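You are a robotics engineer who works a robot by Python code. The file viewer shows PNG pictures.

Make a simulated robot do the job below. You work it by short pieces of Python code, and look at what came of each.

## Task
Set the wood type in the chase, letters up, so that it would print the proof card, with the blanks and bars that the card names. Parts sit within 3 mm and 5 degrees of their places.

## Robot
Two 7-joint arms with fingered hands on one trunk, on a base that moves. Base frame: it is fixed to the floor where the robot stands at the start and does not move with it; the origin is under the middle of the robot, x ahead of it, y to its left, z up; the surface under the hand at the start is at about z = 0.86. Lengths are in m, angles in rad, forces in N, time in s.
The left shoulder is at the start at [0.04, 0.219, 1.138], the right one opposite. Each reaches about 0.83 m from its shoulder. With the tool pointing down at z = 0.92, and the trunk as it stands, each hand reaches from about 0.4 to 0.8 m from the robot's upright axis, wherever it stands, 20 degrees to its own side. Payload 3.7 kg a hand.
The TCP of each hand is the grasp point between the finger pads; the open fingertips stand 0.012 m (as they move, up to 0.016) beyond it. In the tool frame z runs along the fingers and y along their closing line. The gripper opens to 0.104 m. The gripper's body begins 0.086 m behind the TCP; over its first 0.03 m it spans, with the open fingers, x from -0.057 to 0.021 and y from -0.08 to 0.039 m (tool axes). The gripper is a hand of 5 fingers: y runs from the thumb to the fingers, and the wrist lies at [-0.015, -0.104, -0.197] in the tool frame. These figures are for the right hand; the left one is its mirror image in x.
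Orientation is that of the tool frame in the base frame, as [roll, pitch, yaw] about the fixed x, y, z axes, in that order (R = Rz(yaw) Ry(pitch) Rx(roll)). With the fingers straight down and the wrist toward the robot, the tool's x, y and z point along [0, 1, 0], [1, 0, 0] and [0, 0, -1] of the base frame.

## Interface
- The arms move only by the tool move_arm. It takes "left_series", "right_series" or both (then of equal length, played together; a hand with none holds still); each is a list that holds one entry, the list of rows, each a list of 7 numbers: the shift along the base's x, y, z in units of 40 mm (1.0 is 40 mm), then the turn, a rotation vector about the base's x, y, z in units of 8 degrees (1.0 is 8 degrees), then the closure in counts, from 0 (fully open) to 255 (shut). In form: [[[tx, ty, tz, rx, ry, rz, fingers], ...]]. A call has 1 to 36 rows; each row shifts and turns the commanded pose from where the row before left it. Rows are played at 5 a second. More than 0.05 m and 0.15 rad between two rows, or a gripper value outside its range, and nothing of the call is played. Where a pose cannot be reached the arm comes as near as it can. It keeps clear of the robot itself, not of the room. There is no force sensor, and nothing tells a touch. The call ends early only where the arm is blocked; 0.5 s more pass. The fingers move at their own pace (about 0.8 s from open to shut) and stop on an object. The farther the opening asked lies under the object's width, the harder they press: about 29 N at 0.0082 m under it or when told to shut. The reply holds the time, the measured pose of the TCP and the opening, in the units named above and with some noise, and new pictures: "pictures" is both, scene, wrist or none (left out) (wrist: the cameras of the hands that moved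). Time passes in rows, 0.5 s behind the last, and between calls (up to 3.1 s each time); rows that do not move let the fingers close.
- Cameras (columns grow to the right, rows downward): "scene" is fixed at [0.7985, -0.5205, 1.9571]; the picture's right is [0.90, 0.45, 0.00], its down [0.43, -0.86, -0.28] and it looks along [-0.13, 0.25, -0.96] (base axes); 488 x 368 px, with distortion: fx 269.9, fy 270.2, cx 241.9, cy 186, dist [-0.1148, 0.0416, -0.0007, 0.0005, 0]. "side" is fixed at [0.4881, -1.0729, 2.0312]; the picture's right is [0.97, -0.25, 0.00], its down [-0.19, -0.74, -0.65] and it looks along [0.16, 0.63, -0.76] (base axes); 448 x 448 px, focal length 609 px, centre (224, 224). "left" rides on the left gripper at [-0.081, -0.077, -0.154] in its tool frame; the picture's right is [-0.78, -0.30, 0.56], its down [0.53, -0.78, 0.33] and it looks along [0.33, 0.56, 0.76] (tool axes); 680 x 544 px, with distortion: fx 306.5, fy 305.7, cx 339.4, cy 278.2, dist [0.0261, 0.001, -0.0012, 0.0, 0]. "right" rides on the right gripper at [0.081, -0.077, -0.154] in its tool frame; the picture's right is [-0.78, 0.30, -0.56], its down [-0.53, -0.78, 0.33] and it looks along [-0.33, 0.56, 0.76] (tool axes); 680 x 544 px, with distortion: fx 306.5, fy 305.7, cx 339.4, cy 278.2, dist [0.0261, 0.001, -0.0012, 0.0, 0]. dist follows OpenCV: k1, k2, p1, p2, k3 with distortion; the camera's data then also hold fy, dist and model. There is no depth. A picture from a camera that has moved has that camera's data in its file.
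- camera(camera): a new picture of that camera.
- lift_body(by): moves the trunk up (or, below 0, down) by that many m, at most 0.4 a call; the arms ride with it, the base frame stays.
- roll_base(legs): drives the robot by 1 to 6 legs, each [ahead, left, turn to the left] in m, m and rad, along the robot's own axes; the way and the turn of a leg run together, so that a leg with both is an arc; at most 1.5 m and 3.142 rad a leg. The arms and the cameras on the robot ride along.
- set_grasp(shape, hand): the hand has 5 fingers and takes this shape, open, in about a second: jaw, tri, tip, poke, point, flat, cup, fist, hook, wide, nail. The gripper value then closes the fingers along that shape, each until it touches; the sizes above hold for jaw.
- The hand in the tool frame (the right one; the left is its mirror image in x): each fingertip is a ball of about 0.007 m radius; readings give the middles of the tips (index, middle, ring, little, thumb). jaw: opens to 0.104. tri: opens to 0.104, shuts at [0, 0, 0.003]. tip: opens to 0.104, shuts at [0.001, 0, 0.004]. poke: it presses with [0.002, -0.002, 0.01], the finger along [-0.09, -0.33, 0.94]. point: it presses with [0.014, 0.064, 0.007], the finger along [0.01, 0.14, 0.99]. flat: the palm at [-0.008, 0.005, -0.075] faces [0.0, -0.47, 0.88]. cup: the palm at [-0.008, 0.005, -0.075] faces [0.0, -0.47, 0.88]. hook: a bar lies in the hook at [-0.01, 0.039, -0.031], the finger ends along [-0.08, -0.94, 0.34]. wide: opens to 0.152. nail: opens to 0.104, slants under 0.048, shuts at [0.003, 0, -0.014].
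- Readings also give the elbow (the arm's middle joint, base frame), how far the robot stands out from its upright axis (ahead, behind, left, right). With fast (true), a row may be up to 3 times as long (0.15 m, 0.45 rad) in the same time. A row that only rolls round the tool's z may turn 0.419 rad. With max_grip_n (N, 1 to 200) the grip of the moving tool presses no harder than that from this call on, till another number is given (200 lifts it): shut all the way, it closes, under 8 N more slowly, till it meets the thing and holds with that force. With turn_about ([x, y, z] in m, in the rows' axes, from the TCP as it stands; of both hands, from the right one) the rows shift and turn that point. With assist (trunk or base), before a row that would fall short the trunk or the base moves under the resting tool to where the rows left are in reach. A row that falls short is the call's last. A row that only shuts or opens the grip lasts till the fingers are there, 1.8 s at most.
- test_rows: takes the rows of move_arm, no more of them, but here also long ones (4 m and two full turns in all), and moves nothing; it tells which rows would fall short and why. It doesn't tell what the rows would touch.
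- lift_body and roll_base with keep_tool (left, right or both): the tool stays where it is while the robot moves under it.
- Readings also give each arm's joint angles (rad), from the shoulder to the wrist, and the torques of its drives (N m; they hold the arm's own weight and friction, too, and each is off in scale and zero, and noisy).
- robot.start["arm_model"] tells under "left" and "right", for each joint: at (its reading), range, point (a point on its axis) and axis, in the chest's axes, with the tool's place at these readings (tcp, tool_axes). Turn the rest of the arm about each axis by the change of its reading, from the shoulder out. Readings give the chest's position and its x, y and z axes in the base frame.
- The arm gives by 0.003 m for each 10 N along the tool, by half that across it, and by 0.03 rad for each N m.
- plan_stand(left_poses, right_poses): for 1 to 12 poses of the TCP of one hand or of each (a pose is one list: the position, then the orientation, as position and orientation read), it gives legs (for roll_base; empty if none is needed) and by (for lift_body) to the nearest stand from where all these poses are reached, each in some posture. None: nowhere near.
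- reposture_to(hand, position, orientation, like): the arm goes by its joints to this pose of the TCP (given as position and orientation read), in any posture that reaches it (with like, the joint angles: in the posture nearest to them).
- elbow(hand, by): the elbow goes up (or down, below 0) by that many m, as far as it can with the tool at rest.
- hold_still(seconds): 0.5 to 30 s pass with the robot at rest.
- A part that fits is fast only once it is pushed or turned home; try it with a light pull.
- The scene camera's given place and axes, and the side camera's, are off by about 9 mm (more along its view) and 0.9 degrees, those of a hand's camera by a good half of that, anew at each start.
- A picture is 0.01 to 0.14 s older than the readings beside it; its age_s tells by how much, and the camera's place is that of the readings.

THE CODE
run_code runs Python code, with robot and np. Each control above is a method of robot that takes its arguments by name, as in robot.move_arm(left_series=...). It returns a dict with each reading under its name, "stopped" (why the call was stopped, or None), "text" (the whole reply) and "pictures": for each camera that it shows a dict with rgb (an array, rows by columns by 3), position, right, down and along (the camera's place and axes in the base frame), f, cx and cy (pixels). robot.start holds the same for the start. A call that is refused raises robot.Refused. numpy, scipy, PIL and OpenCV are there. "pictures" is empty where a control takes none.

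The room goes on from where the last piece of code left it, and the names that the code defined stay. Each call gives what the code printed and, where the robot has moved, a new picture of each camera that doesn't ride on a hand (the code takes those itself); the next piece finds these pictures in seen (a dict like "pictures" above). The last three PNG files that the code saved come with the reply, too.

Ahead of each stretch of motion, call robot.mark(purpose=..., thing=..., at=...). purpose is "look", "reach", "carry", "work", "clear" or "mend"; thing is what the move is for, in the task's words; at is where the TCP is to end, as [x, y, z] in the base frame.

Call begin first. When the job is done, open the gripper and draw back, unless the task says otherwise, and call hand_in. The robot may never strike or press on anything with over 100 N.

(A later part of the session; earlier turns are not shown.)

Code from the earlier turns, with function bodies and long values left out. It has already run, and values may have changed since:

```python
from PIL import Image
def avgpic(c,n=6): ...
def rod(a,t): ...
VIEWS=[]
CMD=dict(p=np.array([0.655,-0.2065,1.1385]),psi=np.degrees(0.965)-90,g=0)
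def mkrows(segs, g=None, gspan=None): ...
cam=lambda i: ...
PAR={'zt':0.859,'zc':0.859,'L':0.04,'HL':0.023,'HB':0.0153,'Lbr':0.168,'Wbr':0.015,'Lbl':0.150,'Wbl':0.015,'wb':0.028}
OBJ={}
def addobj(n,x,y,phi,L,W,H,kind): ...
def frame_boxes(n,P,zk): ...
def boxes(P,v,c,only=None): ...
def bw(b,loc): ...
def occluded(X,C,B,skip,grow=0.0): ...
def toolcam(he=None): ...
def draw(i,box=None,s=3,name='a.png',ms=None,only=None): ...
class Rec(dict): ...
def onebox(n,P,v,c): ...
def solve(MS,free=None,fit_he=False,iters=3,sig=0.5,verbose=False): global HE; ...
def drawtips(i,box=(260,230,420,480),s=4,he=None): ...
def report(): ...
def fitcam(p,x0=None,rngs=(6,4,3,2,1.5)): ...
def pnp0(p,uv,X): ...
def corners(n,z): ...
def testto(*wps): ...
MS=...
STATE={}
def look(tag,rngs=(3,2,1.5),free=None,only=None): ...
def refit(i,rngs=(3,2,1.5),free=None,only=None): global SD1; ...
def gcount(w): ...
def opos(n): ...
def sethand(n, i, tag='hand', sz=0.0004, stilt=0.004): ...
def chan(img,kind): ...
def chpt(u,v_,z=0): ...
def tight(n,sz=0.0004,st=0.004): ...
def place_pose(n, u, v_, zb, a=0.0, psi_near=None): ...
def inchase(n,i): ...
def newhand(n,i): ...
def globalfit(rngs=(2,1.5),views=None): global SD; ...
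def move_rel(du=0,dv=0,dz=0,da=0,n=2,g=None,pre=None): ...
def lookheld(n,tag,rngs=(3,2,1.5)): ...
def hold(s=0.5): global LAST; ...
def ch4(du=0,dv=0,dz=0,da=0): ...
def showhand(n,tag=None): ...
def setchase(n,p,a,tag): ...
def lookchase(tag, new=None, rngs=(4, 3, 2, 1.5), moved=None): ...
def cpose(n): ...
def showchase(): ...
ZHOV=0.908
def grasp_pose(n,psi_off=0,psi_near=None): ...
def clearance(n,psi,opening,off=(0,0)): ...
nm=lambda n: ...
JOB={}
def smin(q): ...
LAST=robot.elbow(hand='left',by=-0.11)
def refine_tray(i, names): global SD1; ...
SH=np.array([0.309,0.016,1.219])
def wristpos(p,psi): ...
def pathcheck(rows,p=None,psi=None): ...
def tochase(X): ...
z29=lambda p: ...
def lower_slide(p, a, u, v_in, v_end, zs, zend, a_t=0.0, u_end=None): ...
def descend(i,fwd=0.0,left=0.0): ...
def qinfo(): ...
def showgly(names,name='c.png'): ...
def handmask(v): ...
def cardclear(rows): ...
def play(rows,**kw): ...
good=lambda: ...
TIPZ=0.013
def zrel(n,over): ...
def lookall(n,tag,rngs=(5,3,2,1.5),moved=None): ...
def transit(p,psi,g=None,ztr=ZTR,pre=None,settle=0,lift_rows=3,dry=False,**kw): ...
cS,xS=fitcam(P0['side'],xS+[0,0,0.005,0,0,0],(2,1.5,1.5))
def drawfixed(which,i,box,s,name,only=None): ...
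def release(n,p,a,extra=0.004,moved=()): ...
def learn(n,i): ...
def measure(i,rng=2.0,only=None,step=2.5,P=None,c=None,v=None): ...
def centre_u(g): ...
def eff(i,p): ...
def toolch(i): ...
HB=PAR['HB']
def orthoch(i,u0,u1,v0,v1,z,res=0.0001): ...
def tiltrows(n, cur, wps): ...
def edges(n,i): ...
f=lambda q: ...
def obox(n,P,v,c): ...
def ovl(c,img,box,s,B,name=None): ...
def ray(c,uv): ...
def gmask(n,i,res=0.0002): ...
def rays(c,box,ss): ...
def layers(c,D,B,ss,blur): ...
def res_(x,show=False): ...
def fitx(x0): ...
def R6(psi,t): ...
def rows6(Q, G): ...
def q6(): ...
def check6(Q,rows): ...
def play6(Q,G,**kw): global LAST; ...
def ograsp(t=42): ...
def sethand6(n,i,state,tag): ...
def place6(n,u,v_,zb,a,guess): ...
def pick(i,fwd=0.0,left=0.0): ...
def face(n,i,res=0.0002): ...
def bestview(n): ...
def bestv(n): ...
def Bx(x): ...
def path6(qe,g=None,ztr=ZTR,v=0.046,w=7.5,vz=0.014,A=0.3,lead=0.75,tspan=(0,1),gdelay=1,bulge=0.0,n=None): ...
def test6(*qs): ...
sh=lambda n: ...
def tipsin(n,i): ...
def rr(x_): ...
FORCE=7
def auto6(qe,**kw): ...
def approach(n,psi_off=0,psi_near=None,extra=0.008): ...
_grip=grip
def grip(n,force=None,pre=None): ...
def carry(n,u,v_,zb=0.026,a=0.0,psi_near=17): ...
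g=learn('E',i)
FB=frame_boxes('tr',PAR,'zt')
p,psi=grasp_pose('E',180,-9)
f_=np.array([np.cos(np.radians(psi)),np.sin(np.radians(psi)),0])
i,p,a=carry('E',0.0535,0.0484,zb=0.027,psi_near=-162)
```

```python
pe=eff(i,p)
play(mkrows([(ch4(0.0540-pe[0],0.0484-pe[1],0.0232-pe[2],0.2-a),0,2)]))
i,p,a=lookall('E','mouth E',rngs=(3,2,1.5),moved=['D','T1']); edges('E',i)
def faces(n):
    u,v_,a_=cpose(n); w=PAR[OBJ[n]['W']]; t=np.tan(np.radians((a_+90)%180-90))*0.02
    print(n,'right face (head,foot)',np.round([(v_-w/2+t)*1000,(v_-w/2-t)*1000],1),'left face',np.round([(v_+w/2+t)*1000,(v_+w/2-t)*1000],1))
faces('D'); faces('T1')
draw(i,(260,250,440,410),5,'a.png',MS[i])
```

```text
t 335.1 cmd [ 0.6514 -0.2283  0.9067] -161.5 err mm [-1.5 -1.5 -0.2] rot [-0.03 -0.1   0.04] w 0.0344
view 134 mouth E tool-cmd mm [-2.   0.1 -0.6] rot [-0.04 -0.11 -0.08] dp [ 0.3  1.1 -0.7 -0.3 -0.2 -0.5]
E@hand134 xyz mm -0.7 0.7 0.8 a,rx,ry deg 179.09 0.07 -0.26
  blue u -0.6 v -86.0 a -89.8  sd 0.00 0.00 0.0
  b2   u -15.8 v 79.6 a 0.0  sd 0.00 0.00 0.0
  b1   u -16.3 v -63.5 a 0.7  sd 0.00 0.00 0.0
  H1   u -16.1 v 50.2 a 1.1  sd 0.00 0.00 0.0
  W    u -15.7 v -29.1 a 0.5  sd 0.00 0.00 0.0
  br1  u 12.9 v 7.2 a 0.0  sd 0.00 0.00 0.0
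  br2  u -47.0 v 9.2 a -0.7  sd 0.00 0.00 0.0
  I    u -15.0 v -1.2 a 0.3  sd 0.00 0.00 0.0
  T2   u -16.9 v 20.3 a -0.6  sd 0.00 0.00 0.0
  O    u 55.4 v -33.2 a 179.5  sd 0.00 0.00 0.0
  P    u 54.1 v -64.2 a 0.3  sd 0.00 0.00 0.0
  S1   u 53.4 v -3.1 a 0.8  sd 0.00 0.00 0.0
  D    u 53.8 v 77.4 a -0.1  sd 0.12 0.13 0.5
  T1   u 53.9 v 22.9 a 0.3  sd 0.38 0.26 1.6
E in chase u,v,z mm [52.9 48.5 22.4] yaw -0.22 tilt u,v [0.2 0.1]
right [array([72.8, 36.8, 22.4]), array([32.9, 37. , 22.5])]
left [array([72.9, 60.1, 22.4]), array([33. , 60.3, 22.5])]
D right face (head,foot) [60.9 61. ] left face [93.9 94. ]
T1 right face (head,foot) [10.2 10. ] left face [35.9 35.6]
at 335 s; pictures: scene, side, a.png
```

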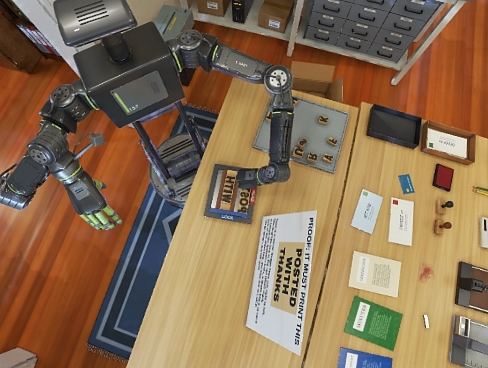

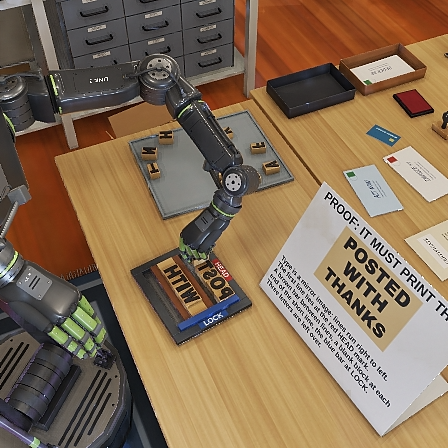

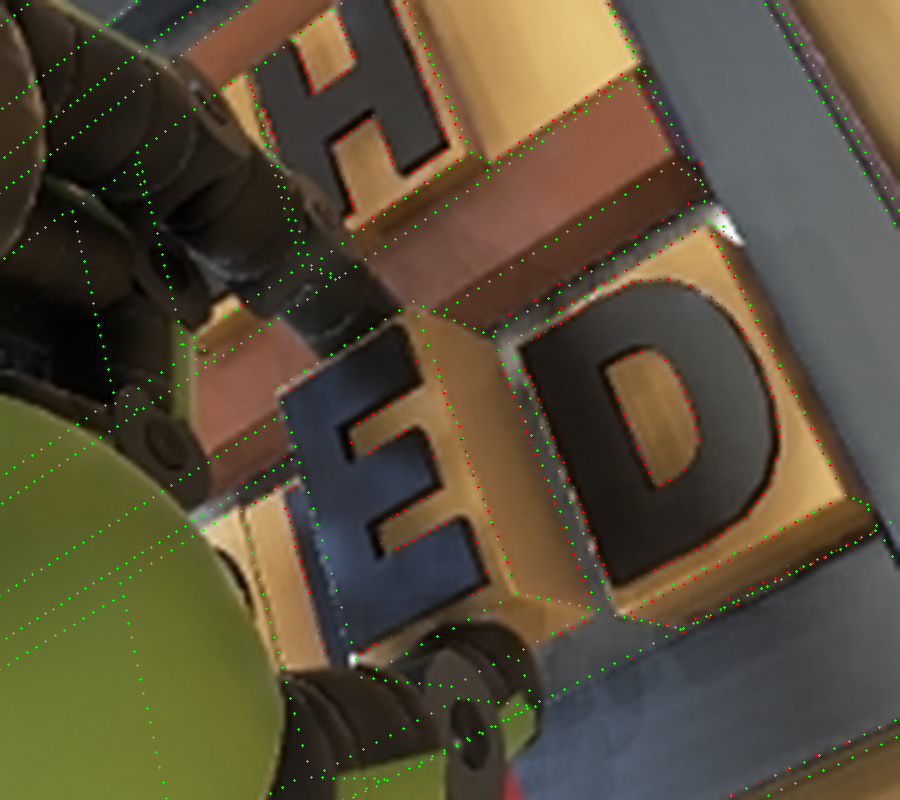

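```python
play(mkrows([(ch4(dz=0.0070-p[2]),0,5),(ch4(du=0.0009),2,3)]))
i,p,a=lookall('E','down E',rngs=(3,2,1.5),moved=['D']); edges('E',i); print(toolch(i)[2]-TIPZ)
draw(i,(260,250,440,410),5,'a.png',MS[i])
```

```text
t 336.4 cmd [ 0.6522 -0.228   0.8912] -161.5 err mm [-0.9 -1.1  0.5] rot [-0.03 -0.1   0.04] w 0.0344
view 135 down E tool-cmd mm [-1.7  0.1  0.2] rot [-0.02 -0.11 -0.03] dp [ 0.5  1.  -0.8 -0.3  0.1 -0.6]
E@hand135 xyz mm -0.7 0.8 0.8 a,rx,ry deg 179.21 0.04 -0.25
  blue u -0.6 v -86.0 a -89.8  sd 0.00 0.00 0.0
  b2   u -15.8 v 79.6 a 0.0  sd 0.00 0.00 0.0
  b1   u -16.3 v -63.5 a 0.7  sd 0.00 0.00 0.0
  H1   u -16.1 v 50.2 a 1.1  sd 0.00 0.00 0.0
  W    u -15.7 v -29.1 a 0.5  sd 0.00 0.00 0.0
  br1  u 12.9 v 7.2 a 0.0  sd 0.00 0.00 0.0
  br2  u -47.0 v 9.2 a -0.7  sd 0.00 0.00 0.0
  I    u -15.0 v -1.2 a 0.3  sd 0.00 0.00 0.0
  T2   u -16.9 v 20.3 a -0.6  sd 0.00 0.00 0.0
  O    u 55.4 v -33.2 a 179.5  sd 0.00 0.00 0.0
  P    u 54.1 v -64.2 a 0.3  sd 0.00 0.00 0.0
  S1   u 53.4 v -3.1 a 0.8  sd 0.00 0.00 0.0
  D    u 53.8 v 77.5 a -0.1  sd 0.12 0.11 0.5
  T1   u 53.9 v 22.9 a 0.3  sd 0.00 0.00 0.0
E in chase u,v,z mm [54.1 48.4  7.8] yaw -0.05 tilt u,v [0.2 0.1]
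right [array([74. , 36.7,  7.7]), array([34.1, 36.7,  7.8])]
left [array([74. , 60. ,  7.7]), array([34.1, 60. ,  7.8])]
0.013780483339070905
at 336 s; pictures: scene, side, a.png
```

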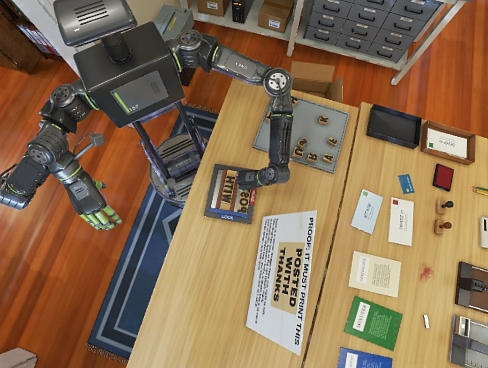

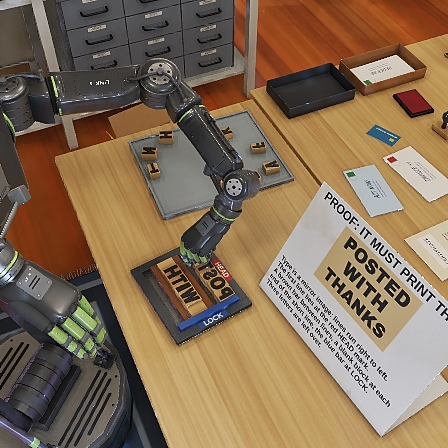

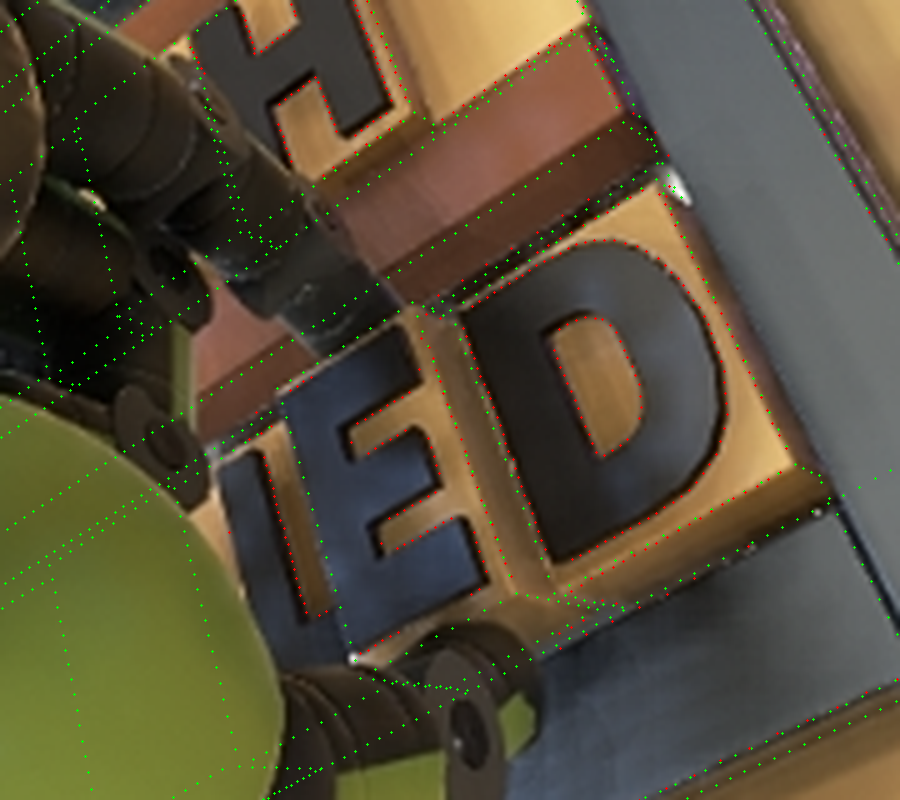

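```python
play(mkrows([(ch4(dz=-0.0010),0,1)]))
i=release('E',p,a,extra=0.003,moved=['br1','br2','b2','H1','D'])
draw(i,(240,190,480,420),4,'a.png',MS[i])
```

```text
t 337.0 cmd [ 0.6522 -0.228   0.8902] -161.5 err mm [ 0.2  1.  -0.8] rot [-0.03 -0.1   0.04] w 0.0344
t 338.3 cmd [ 0.6522 -0.228   0.8902] -161.5 err mm [ 0.3  1.3 -0.8] rot [-0.03 -0.1   0.04] w 0.043
view 136 rel E tool-cmd mm [-0.9  1.  -0.2] rot [-0.04 -0.05 -0.02] dp [ 0.1  0.4  0.3 -0.2  0.8  0.3]
  blue u -0.6 v -86.0 a -89.8  sd 0.00 0.00 0.0
  b2   u -16.7 v 80.1 a 0.2  sd 0.26 0.24 0.9
  b1   u -16.3 v -63.5 a 0.7  sd 0.00 0.00 0.0
  H1   u -16.9 v 50.0 a 0.1  sd 0.26 0.17 0.6
  W    u -15.7 v -29.1 a 0.5  sd 0.00 0.00 0.0
  br1  u 11.3 v 7.8 a -0.1  sd 0.71 0.33 0.7
  br2  u -47.1 v 9.1 a -0.6  sd 0.90 0.43 0.8
  I    u -15.0 v -1.2 a 0.3  sd 0.00 0.00 0.0
  T2   u -16.9 v 20.3 a -0.6  sd 0.00 0.00 0.0
  O    u 55.4 v -33.2 a 179.5  sd 0.00 0.00 0.0
  P    u 54.1 v -64.2 a 0.3  sd 0.00 0.00 0.0
  S1   u 53.4 v -3.1 a 0.8  sd 0.00 0.00 0.0
  D    u 53.7 v 77.6 a 0.0  sd 0.13 0.14 0.5
  T1   u 53.9 v 22.9 a 0.3  sd 0.00 0.00 0.0
  E    u 55.4 v 49.6 a 0.2  sd 0.13 0.21 0.7
at 338 s; pictures: scene, side, a.png
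```

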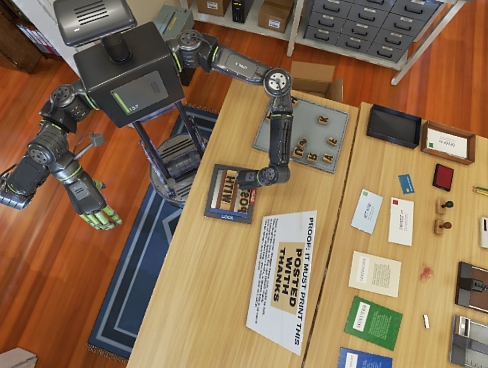

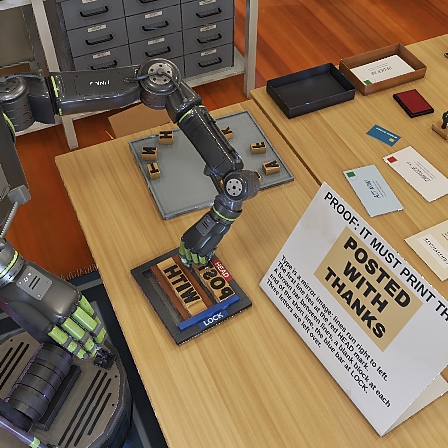

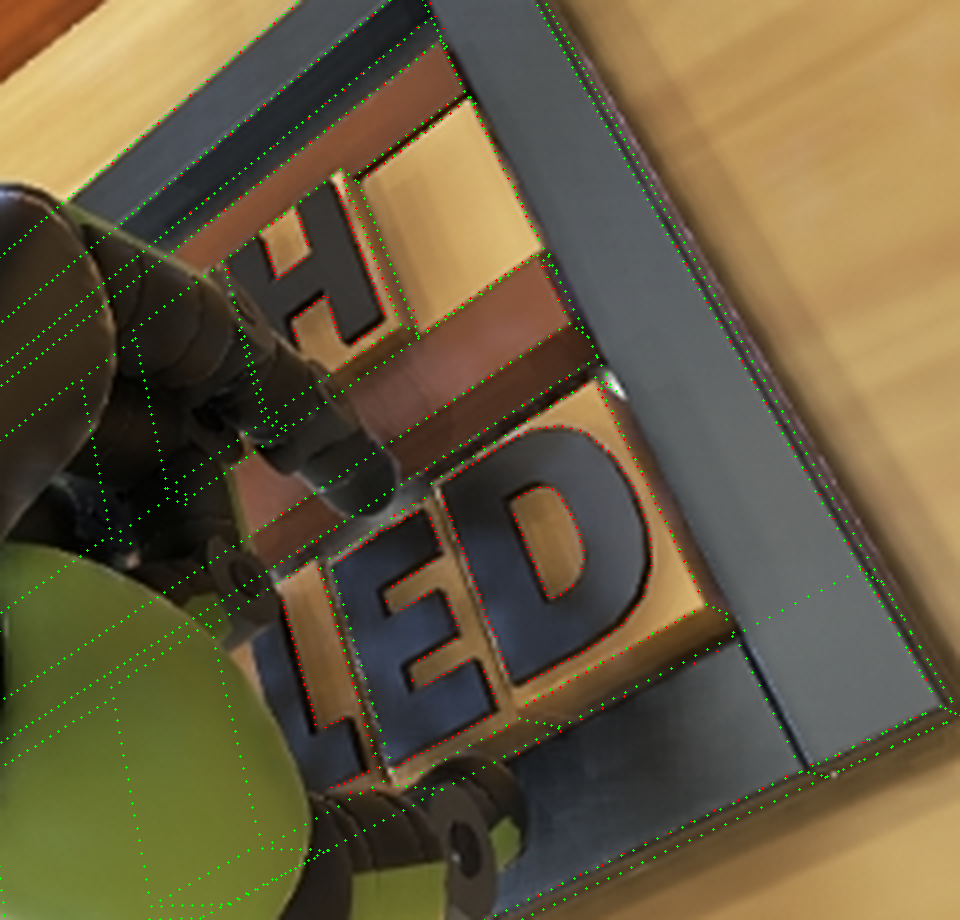

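```python
psiP=np.degrees(PAR['ch.a'])-90
qh=np.r_[chpt(-0.0655,0.008,0.0165+TIPZ),psiP,0]
robot.mark(purpose='reach',thing='second brown bar',at=list(map(float,chpt(-0.0625,0.008,0.003+TIPZ))))
Q,G=path6(qh,g=gcount(0.075),ztr=0.912,w=8.2,vz=0.010); play6(Q,G)
i=lookchase('behind br2',moved=[n for n in STATE if STATE[n] and STATE[n][0]=='c']); showchase()
def tipsch(i):
    c=cam(i); Rc=rod(np.array([0,0,1.]),PAR['ch.a']); T=np.array([Rc.T@(c['tp']+c['tR']@LAST['left_fingertips'][j]-chpt(0,0,0)) for j in(0,4)]); print('tips in chase',(T*1000).round(1).tolist()); return T
T=tipsch(i)
draw(i,(120,100,580,480),3,'a.png',MS[i])
```

```text
rows 18 wrist dist [0.331 0.517]
card 0.088 body over tray 0.014 step 0.011 8.0
every row is in reach
left fingertips at the last pose, as now bent (base frame): [[0.557, -0.33, 0.89], [0.556, -0.296, 0.943], [0.57, -0.288, 0.951], [0.582, -0.285, 0.959], [0.539, -0.274, 0.891]]
t 342.5 cmd [  0.5498  -0.3034   0.8941 -72.2554   0.    ] err mm [-1.5  0.9  0.2] rot [ 0.27  0.21 -0.33] w 0.076
[1.587, 0.761, -2.086, 2.108, 0.661, -0.74, 1.141] 0.086 [0.6269, 0.0472, 1.2156]
view 137 behind br2 tool-cmd mm [-2.3 -0.4  0.5] rot [ 0.26  0.28 -0.3 ] dp [-0.6 -0.2  0.1 -0.1  0.   0.4]
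  blue u -0.7 v -84.8 a -89.3  sd 0.50 3.05 2.7
  b2   u -16.9 v 80.3 a 0.1  sd 0.19 0.39 0.6
  b1   u -16.3 v -63.5 a 0.7  sd 0.00 0.00 0.0
  H1   u -16.8 v 50.0 a 0.2  sd 0.66 0.37 0.5
  W    u -15.7 v -29.1 a 0.5  sd 0.00 0.00 0.0
  br1  u 10.7 v 7.9 a -0.7  sd 0.90 5.00 0.8
  br2  u -47.2 v 9.4 a -0.5  sd 0.18 0.40 0.2
  I    u -12.2 v -1.2 a 0.2  sd 0.00 0.00 0.0
  T2   u -17.1 v 20.3 a -0.1  sd 0.86 5.00 5.2
  O    u 55.4 v -33.2 a 179.5  sd 0.00 0.00 0.0
  P    u 54.1 v -64.2 a 0.3  sd 0.00 0.00 0.0
  S1   u 53.9 v -3.3 a 0.7  sd 5.00 1.15 5.7
  D    u 53.8 v 77.5 a 0.3  sd 0.28 0.38 0.7
  T1   u 54.0 v 22.3 a -0.2  sd 0.35 0.37 0.7
  E    u 55.8 v 49.4 a 0.1  sd 0.29 0.40 0.8
tips in chase [[-67.9, -34.8, 25.4], [-66.7, 54.3, 27.4]]
at 342 s; pictures: scene, side, a.png
```

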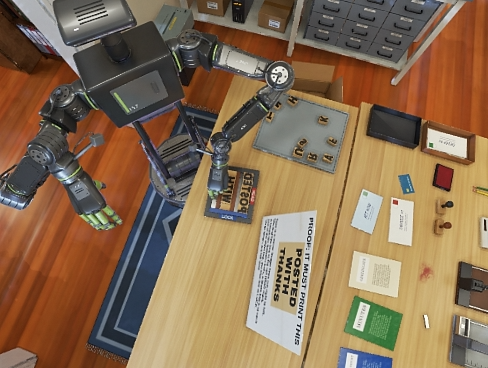

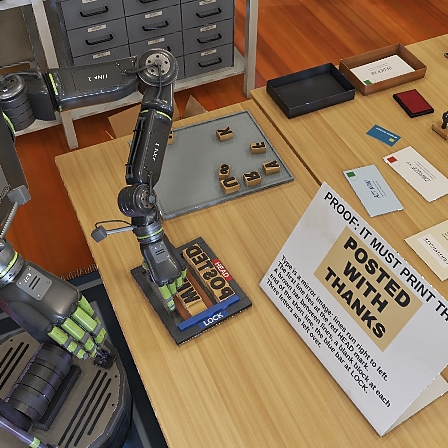

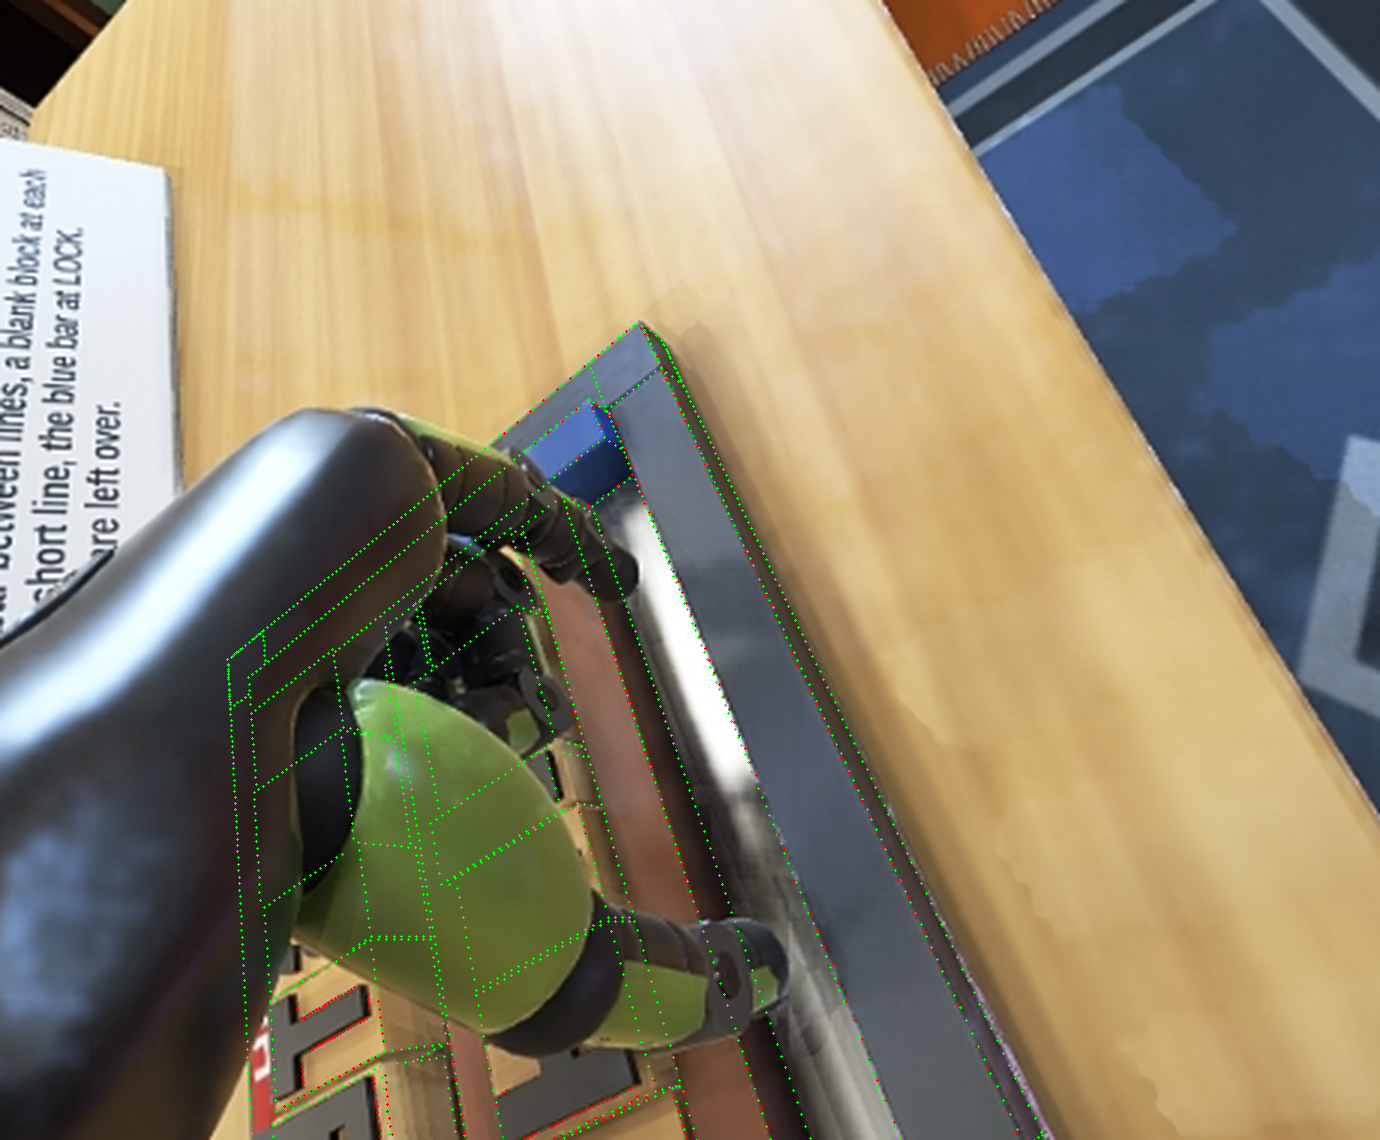

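```python
for n,(u,v_,a_) in {'blue':(-0.0006,-0.0858,-89.9),'I':(-0.0160,-0.0012,0.2),'br1':(0.0116,0.0077,-0.1),'S1':(0.0534,-0.0031,0.8),'T1':(0.0539,0.0229,0.3),'T2':(-0.0169,0.0203,-0.3)}.items(): setchase(n,(u,v_),a_,'c137')
uE=-0.0425
robot.mark(purpose='work',thing='second brown bar',at=list(map(float,chpt(uE,0.008,0.002+TIPZ))))
u0=T[:,0].mean()+0.0009; z0=toolch(i)[2]-0.0002
play(mkrows([(ch4(du=-0.0652-u0,dz=0.0152-z0,da=0.4),0,4),(ch4(du=uE+0.0652),3,7)]))
for n,u in(('br2',-0.0277),('br1',0.0276),('b2',0),('H1',0),('T2',0),('I',0),('W',0),('b1',0),('D',0.0552),('E',0.0556),('T1',0.0552),('S1',0.0552),('O',0.0554),('P',0.0552)):
    _,v_,a_=cpose(n); setchase(n,(u,v_),180 if n=='O' else 0,'c0')
i=lookchase('pushed',moved=['br2','b2','H1','D','E']); showchase(); T=tipsch(i)
draw(i,(120,100,580,544),3,'a.png',MS[i])
Image.fromarray(ovl(cS,avgpic('side',8)['rgb'],(140,235,255,335),9,{n:b for n,b in boxes(PAR,VIEWS[i],cam(i)).items() if STATE.get(n)})).save('b.png')
```

```text
t 344.8 cmd [ 0.5726 -0.2961  0.8795] -71.9 err mm [-2.3  0.4  0.3] rot [ 0.2   0.43 -0.15] w 0.076
view 138 pushed tool-cmd mm [-2.6  0.9  1.2] rot [ 0.21  0.38 -0.12] dp [ 0.1  1.1  0.9 -0.3 -0.1  0.6]
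  blue u -0.6 v -85.8 a -89.9  sd 0.00 0.00 0.0
  b2   u -0.3 v 80.4 a -0.1  sd 0.19 0.20 0.5
  b1   u 0.0 v -63.5 a 0.0  sd 0.00 0.00 0.0
  H1   u -0.4 v 50.2 a 0.1  sd 0.35 0.17 0.5
  W    u 0.0 v -29.1 a 0.0  sd 0.00 0.00 0.0
  br1  u 27.6 v 7.7 a 0.0  sd 0.00 0.00 0.0
  br2  u -28.5 v 9.6 a -0.0  sd 0.17 0.21 0.2
  I    u 0.0 v -1.2 a 0.0  sd 0.00 0.00 0.0
  T2   u 0.0 v 20.3 a 0.0  sd 0.00 0.00 0.0
  O    u 55.4 v -33.2 a 180.0  sd 0.00 0.00 0.0
  P    u 55.2 v -64.2 a 0.0  sd 0.00 0.00 0.0
  S1   u 55.2 v -3.1 a 0.0  sd 0.00 0.00 0.0
  D    u 55.6 v 77.8 a 0.2  sd 0.25 0.18 0.7
  T1   u 55.2 v 22.9 a 0.0  sd 0.00 0.00 0.0
  E    u 55.8 v 49.6 a -0.2  sd 0.25 0.21 0.7
tips in chase [[-43.5, -33.5, 11.6], [-44.4, 54.2, 13.4]]
at 345 s; pictures: scene, side, a.png, b.png
```

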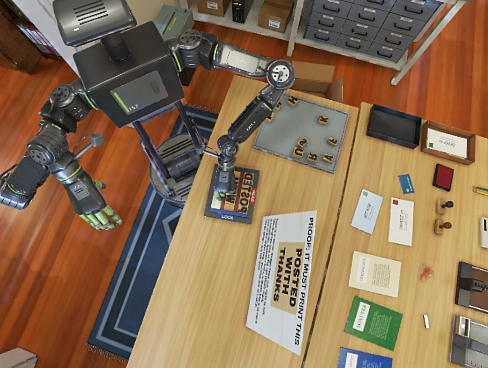

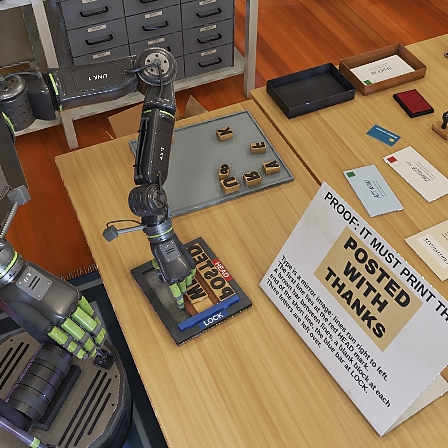

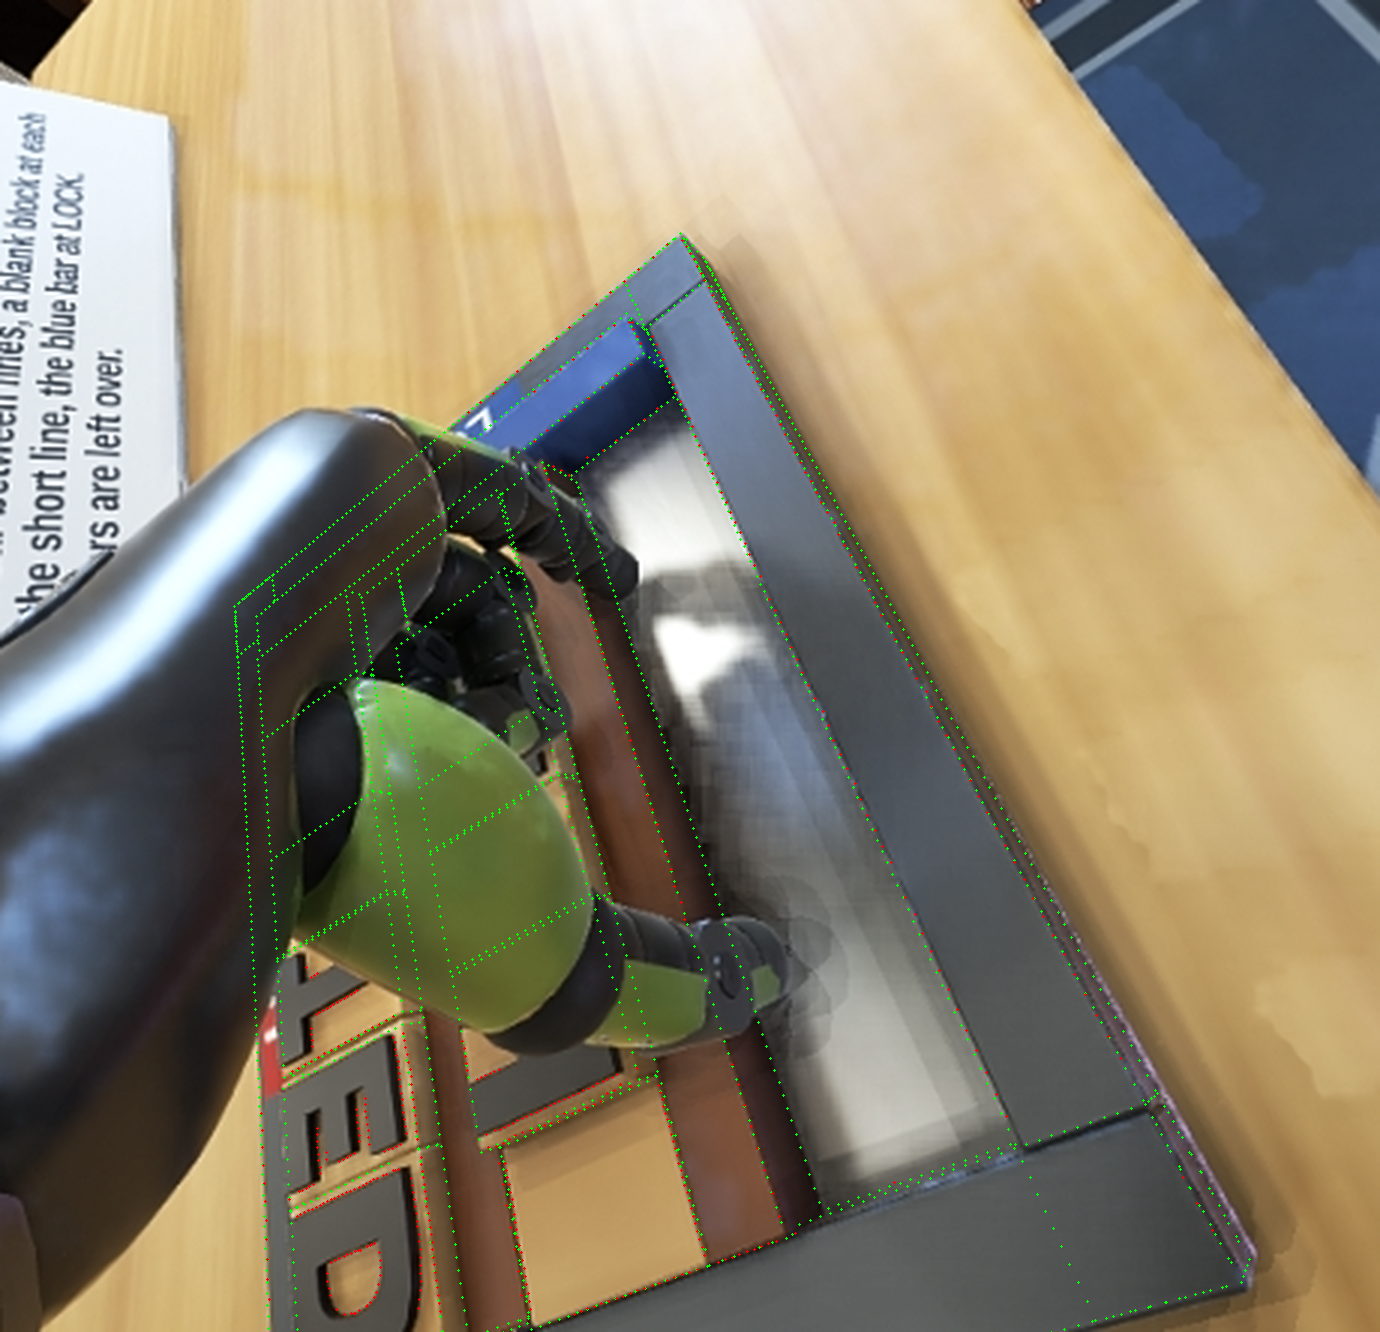

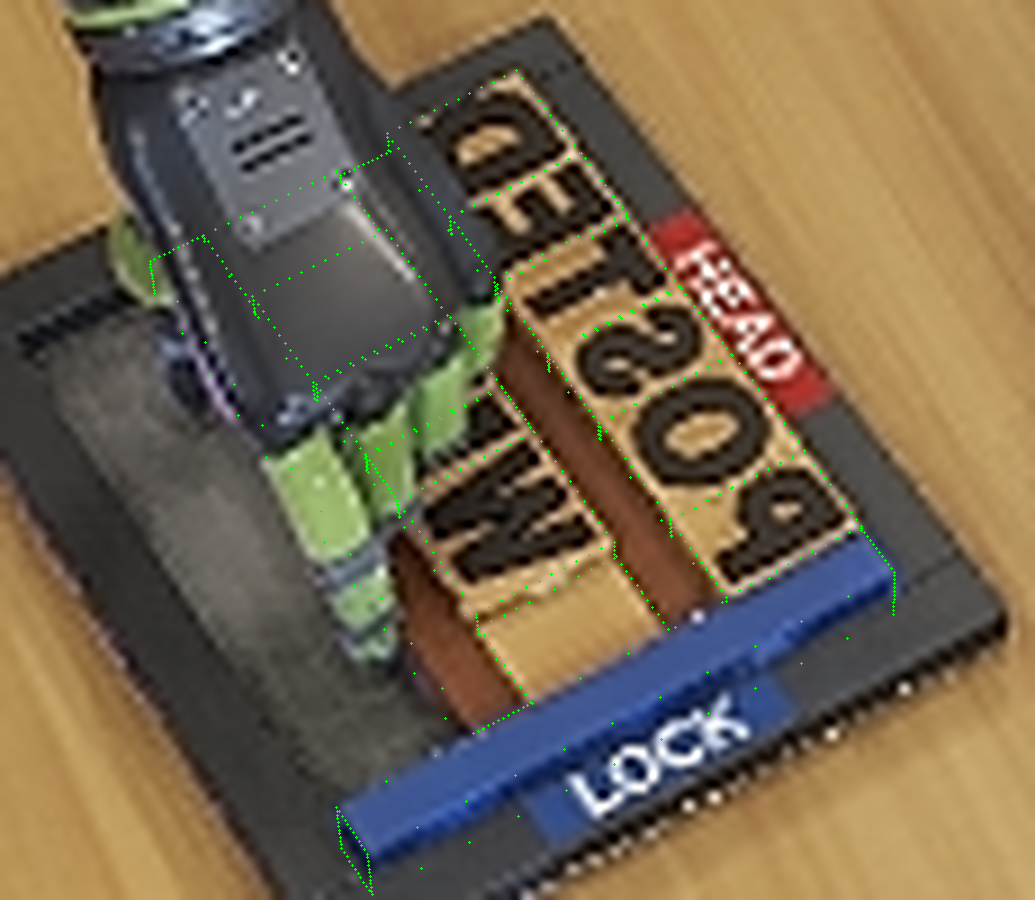

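```python
play(mkrows([(ch4(du=0.0022,dz=-0.0006),0,2)]))
for n in STATE:
    if STATE[n] and STATE[n][0]=='c' and n!='blue':
        u,v_,a_=cpose(n); setchase(n,(u+0.001,v_),a_,'c0b')
i=lookchase('pushed2',moved=['br2','b2','H1','D','E']); showchase(); T=tipsch(i)
print({k:round(PAR[k]*1000,2) for k in PAR if k.startswith('ch.')})
draw(i,(230,380,520,544),4,'a.png',MS[i])
```

```text
t 345.6 cmd [ 0.5747 -0.2954  0.8789] -71.9 err mm [-2.4 -0.2  1.4] rot [ 0.23  0.32 -0.15] w 0.076
view 139 pushed2 tool-cmd mm [-4.   0.1  1.7] rot [ 0.21  0.37 -0.14] dp [-0.5  0.6  1.  -0.3 -0.2  0.8]
  blue u -0.6 v -85.8 a -89.9  sd 0.00 0.00 0.0
  b2   u 0.3 v 80.3 a -0.1  sd 0.18 0.19 0.6
  b1   u 1.0 v -63.5 a 0.0  sd 0.00 0.00 0.0
  H1   u 0.2 v 50.1 a 0.1  sd 0.32 0.16 0.5
  W    u 1.0 v -29.1 a 0.0  sd 0.00 0.00 0.0
  br1  u 28.6 v 7.7 a 0.0  sd 0.00 0.00 0.0
  br2  u -27.9 v 9.3 a 0.0  sd 0.17 0.20 0.2
  I    u 1.0 v -1.2 a 0.0  sd 0.00 0.00 0.0
  T2   u 1.0 v 20.3 a 0.0  sd 0.00 0.00 0.0
  O    u 56.4 v -33.2 a 180.0  sd 0.00 0.00 0.0
  P    u 56.2 v -64.2 a 0.0  sd 0.00 0.00 0.0
  S1   u 56.2 v -3.1 a 0.0  sd 0.00 0.00 0.0
  D    u 56.1 v 77.9 a 0.4  sd 0.23 0.17 0.6
  T1   u 56.2 v 22.9 a 0.0  sd 0.00 0.00 0.0
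  E    u 56.4 v 49.7 a -0.0  sd 0.23 0.20 0.7
tips in chase [[-42.8, -33.9, 11.5], [-43.7, 53.8, 13.3]]
{'ch.x': np.float64(614.66), 'ch.y': np.float64(-291.02), 'ch.a': np.float64(309.7), 'ch.L': np.float64(153.07), 'ch.W': np.float64(186.96), 'ch.t': np.float64(19.84), 'ch.H': np.float64(11.18)}
at 346 s; pictures: scene, side, a.png
```

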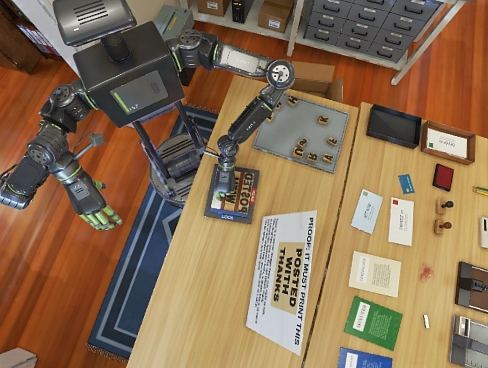

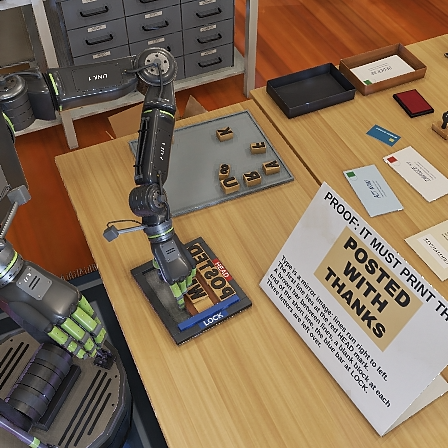

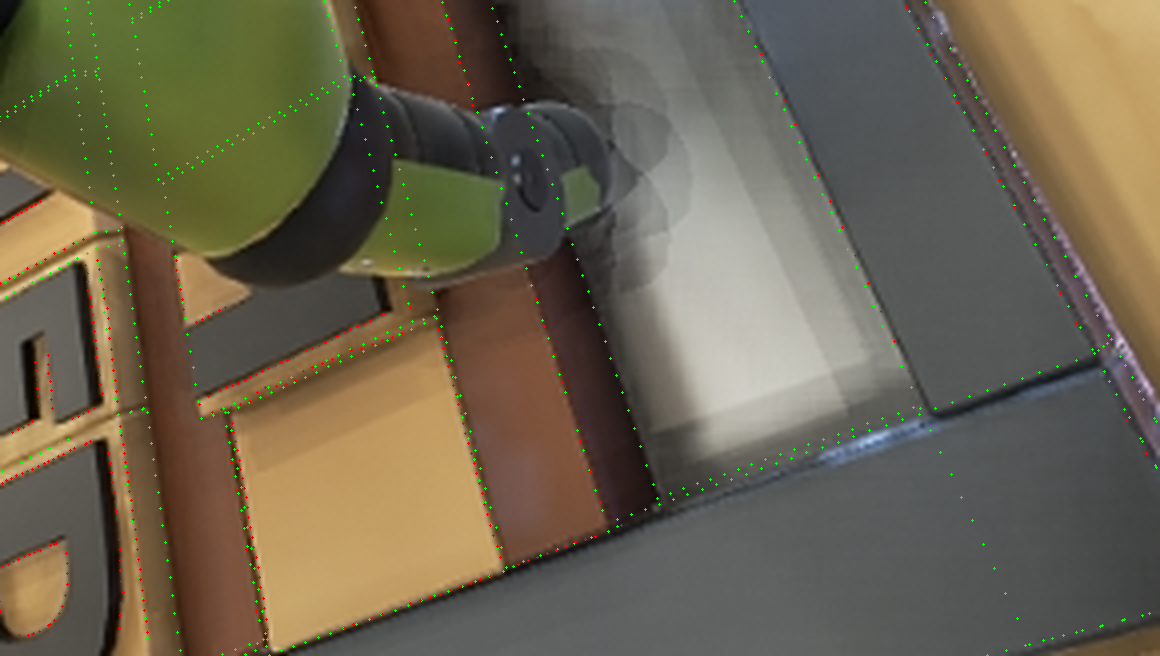

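```python
for n in('b1','W','I','T2'):
    u,v_,a_=cpose(n); setchase(n,(0.0003,v_),0,'c139')
setchase('br1',(0.0283,0.0077),0,'c139')
def approach(n,psi_off=0,psi_near=None,extra=0.008,pre=None):
    p,psi=grasp_pose(n,psi_off,psi_near); w=PAR[OBJ[n]['L' if psi_off%180==0 else 'W']]
    JOB.update(n=n,psi_off=psi_off,psi=psi,w=w); clearance(n,psi,w+extra)
    qe=np.r_[p[:2],ZHOV,psi,0]; pre=None if pre is None else np.r_[pre,0]
    Q,G=auto6(qe-(0 if pre is None else pre),g=gcount(w+extra),w=8.2,v=0.044,ztr=0.924)
    if pre is not None: Q=np.vstack([Q[:1],Q+pre]); G=np.r_[CMD['g'],G]
    robot.mark(purpose='reach',thing=nm(n),at=list(map(float,p))); play6(Q,G)
    return look('hover '+n)
DEPTH=0.0
i=approach('T3',pre=ch4(du=-0.005,dz=0.001))
draw(i,(170,130,510,430),3,'a.png',MS[i])
```

```text
finger clearance (index, thumb): ['N 74.7', 'N 15.7']
rows 17 wrist dist [0.29  0.373]
card 0.154 body over tray 0.002 step 0.043 1.5
every row is in reach
left fingertips at the last pose, as now bent (base frame): [[0.601, 0.054, 0.904], [0.606, 0.101, 0.955], [0.622, 0.107, 0.963], [0.633, 0.108, 0.97], [0.594, 0.143, 0.905]]
t 350.5 cmd [  0.5987   0.0971   0.908  -85.3539   0.    ] err mm [-3.   1.2  1. ] rot [ 0.28 -0.15 -0.06] w 0.0468
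[1.791, 2.122, -2.091, 1.986, 1.943, -1.005, -1.216] 0.108 [0.3462, 0.3277, 1.1819]
view 140 hover T3 tool-cmd mm [-2.8  0.5  1.3] rot [ 0.21 -0.09 -0.07] dp [ 0.7  0.4  0.3 -0.8  0.1 -0.7]
at 350 s; pictures: scene, side, a.png
```

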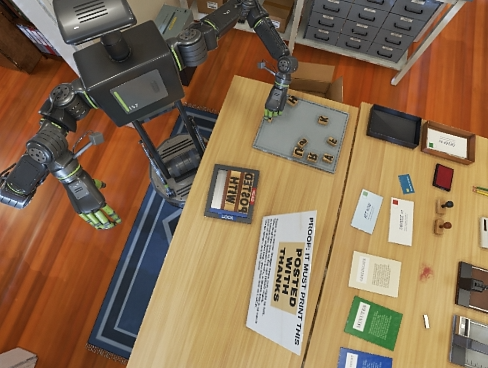

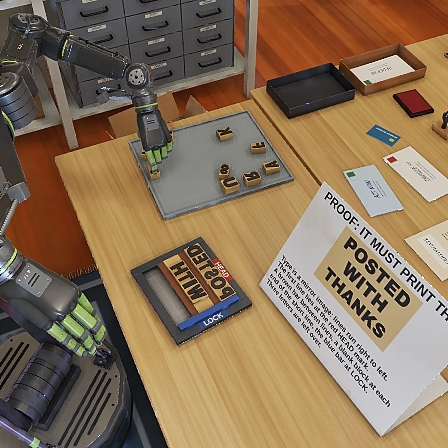

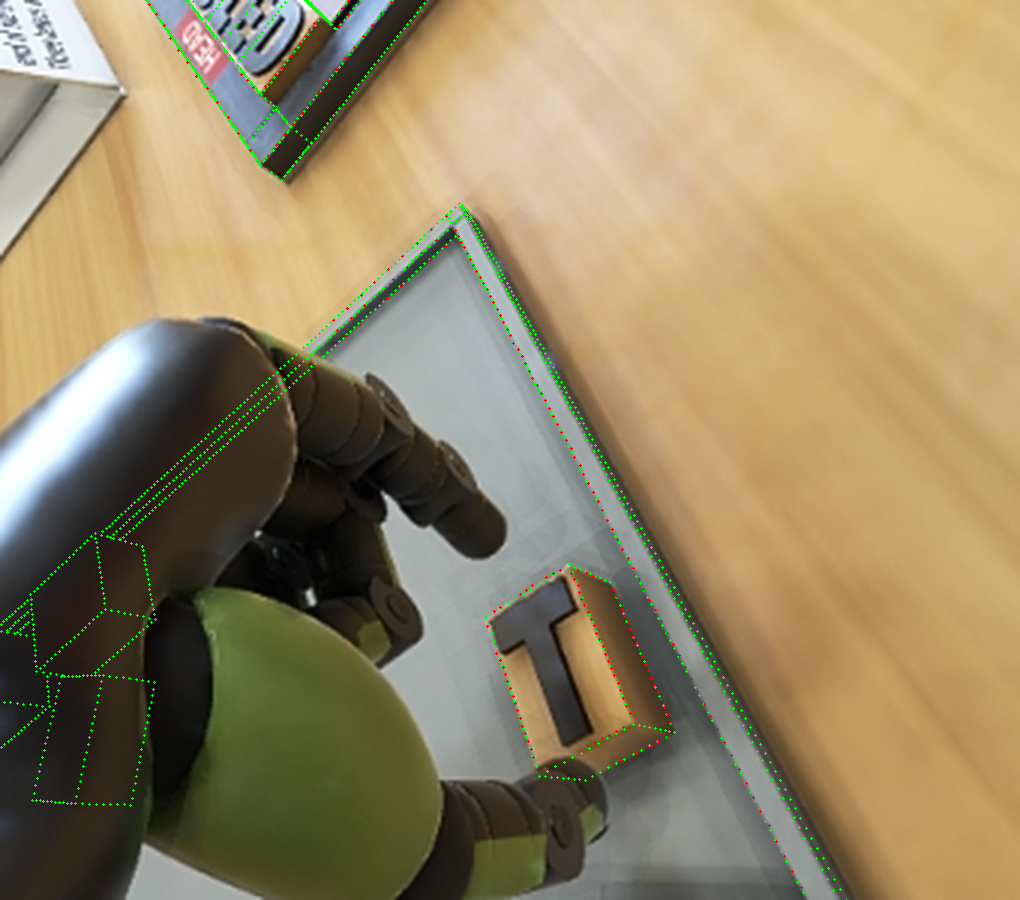

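```python
i=pick(i)
draw(i,(230,200,450,420),4,'b.png',MS[i])
i,p,a=carry('T3',-0.0570,-0.0590,zb=0.025)
print(eff(i,p)*1000, zrel('T3',HB))
draw(i,(200,150,540,450),3,'a.png',MS[i])
```

```text
view 140 hover T3 tool-cmd mm [-2.8  0.5  1.3] rot [ 0.21 -0.09 -0.07] dp [ 0.7  0.4  0.3 -0.8  0.1 -0.7]
t 351.6 cmd [0.6002 0.0968 0.8858] -85.2 err mm [-2.4  1.7  0.2] rot [ 0.28 -0.15 -0.2 ] w 0.0468
view 141 at T3 tool-cmd mm [-2.1  1.4  0.3] rot [ 0.17 -0.1  -0.25] dp [ 0.6 -0.2 -0.3 -0.8  0.2 -0.9]
off target mm (fwd,left,up) [-1.1 -0.5 -0.3]
t 352.9 cmd [0.6002 0.0968 0.8858] -85.2 err mm [-2.6  1.9  0.5] rot [ 0.28 -0.15 -0.2 ] w 0.0372
[-0.0001, 0.0253, 0.0043] [-0.0001, -0.0254, 0.0031]
view 142 grip T3 tool-cmd mm [-2.2  1.5  0.7] rot [ 0.2  -0.11 -0.21] dp [ 0.7 -0.3 -0.2 -0.5  0.1 -0.6]
T3@hand142 xyz mm 0.6 0.6 -0.1 a,rx,ry deg 0.21 -0.12 -0.19
view 142 grip T3 tool-cmd mm [-2.2  1.5  0.7] rot [ 0.2  -0.11 -0.21] dp [ 0.7 -0.3 -0.2 -0.5  0.1 -0.6]
T3@hand142 xyz mm 0.0 1.0 -0.1 a,rx,ry deg 0.23 -0.13 -0.18
tip centres under the top, mm 3.0
rows 28 wrist dist [0.238 0.446]
rows 28 wrist dist [0.247 0.446]
rows 28 wrist dist [0.255 0.446]
rows 28 wrist dist [0.264 0.446]
rows 28 wrist dist [0.273 0.446]
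card 0.118 body over tray 0.009 step 0.03 6.4
every row is in reach
left fingertips at the last pose, as now bent (base frame): [[0.601, -0.357, 0.905], [0.572, -0.358, 0.961], [0.563, -0.343, 0.97], [0.559, -0.333, 0.976], [0.553, -0.373, 0.907]]
t 359.8 cmd [ 0.5785 -0.3655  0.9095 17.6761  0.    ] err mm [0.2 1.3 0.4] rot [-0.19  0.22 -0.13] w 0.0367
[1.433, 0.216, -1.792, 1.651, 0.97, -1.805, 2.382] 0.138 [0.5906, -0.118, 1.1742]
view 143 hover T3 tool-cmd mm [-0.8  1.2  0.7] rot [-0.17  0.17 -0.12] dp [-0.2  0.2  0.1  0.3 -0.4  0.4]
T3@hand143 xyz mm -1.0 0.2 -0.2 a,rx,ry deg -0.24 -0.18 -0.19
T3 in chase u,v,z mm [-58.4 -58.4  25.6] yaw -0.43 tilt u,v [0.  0.3]
[-58.39852145 -58.70125049  25.32607596] 0.008196005359398444
at 360 s; pictures: scene, side, b.png, a.png
```

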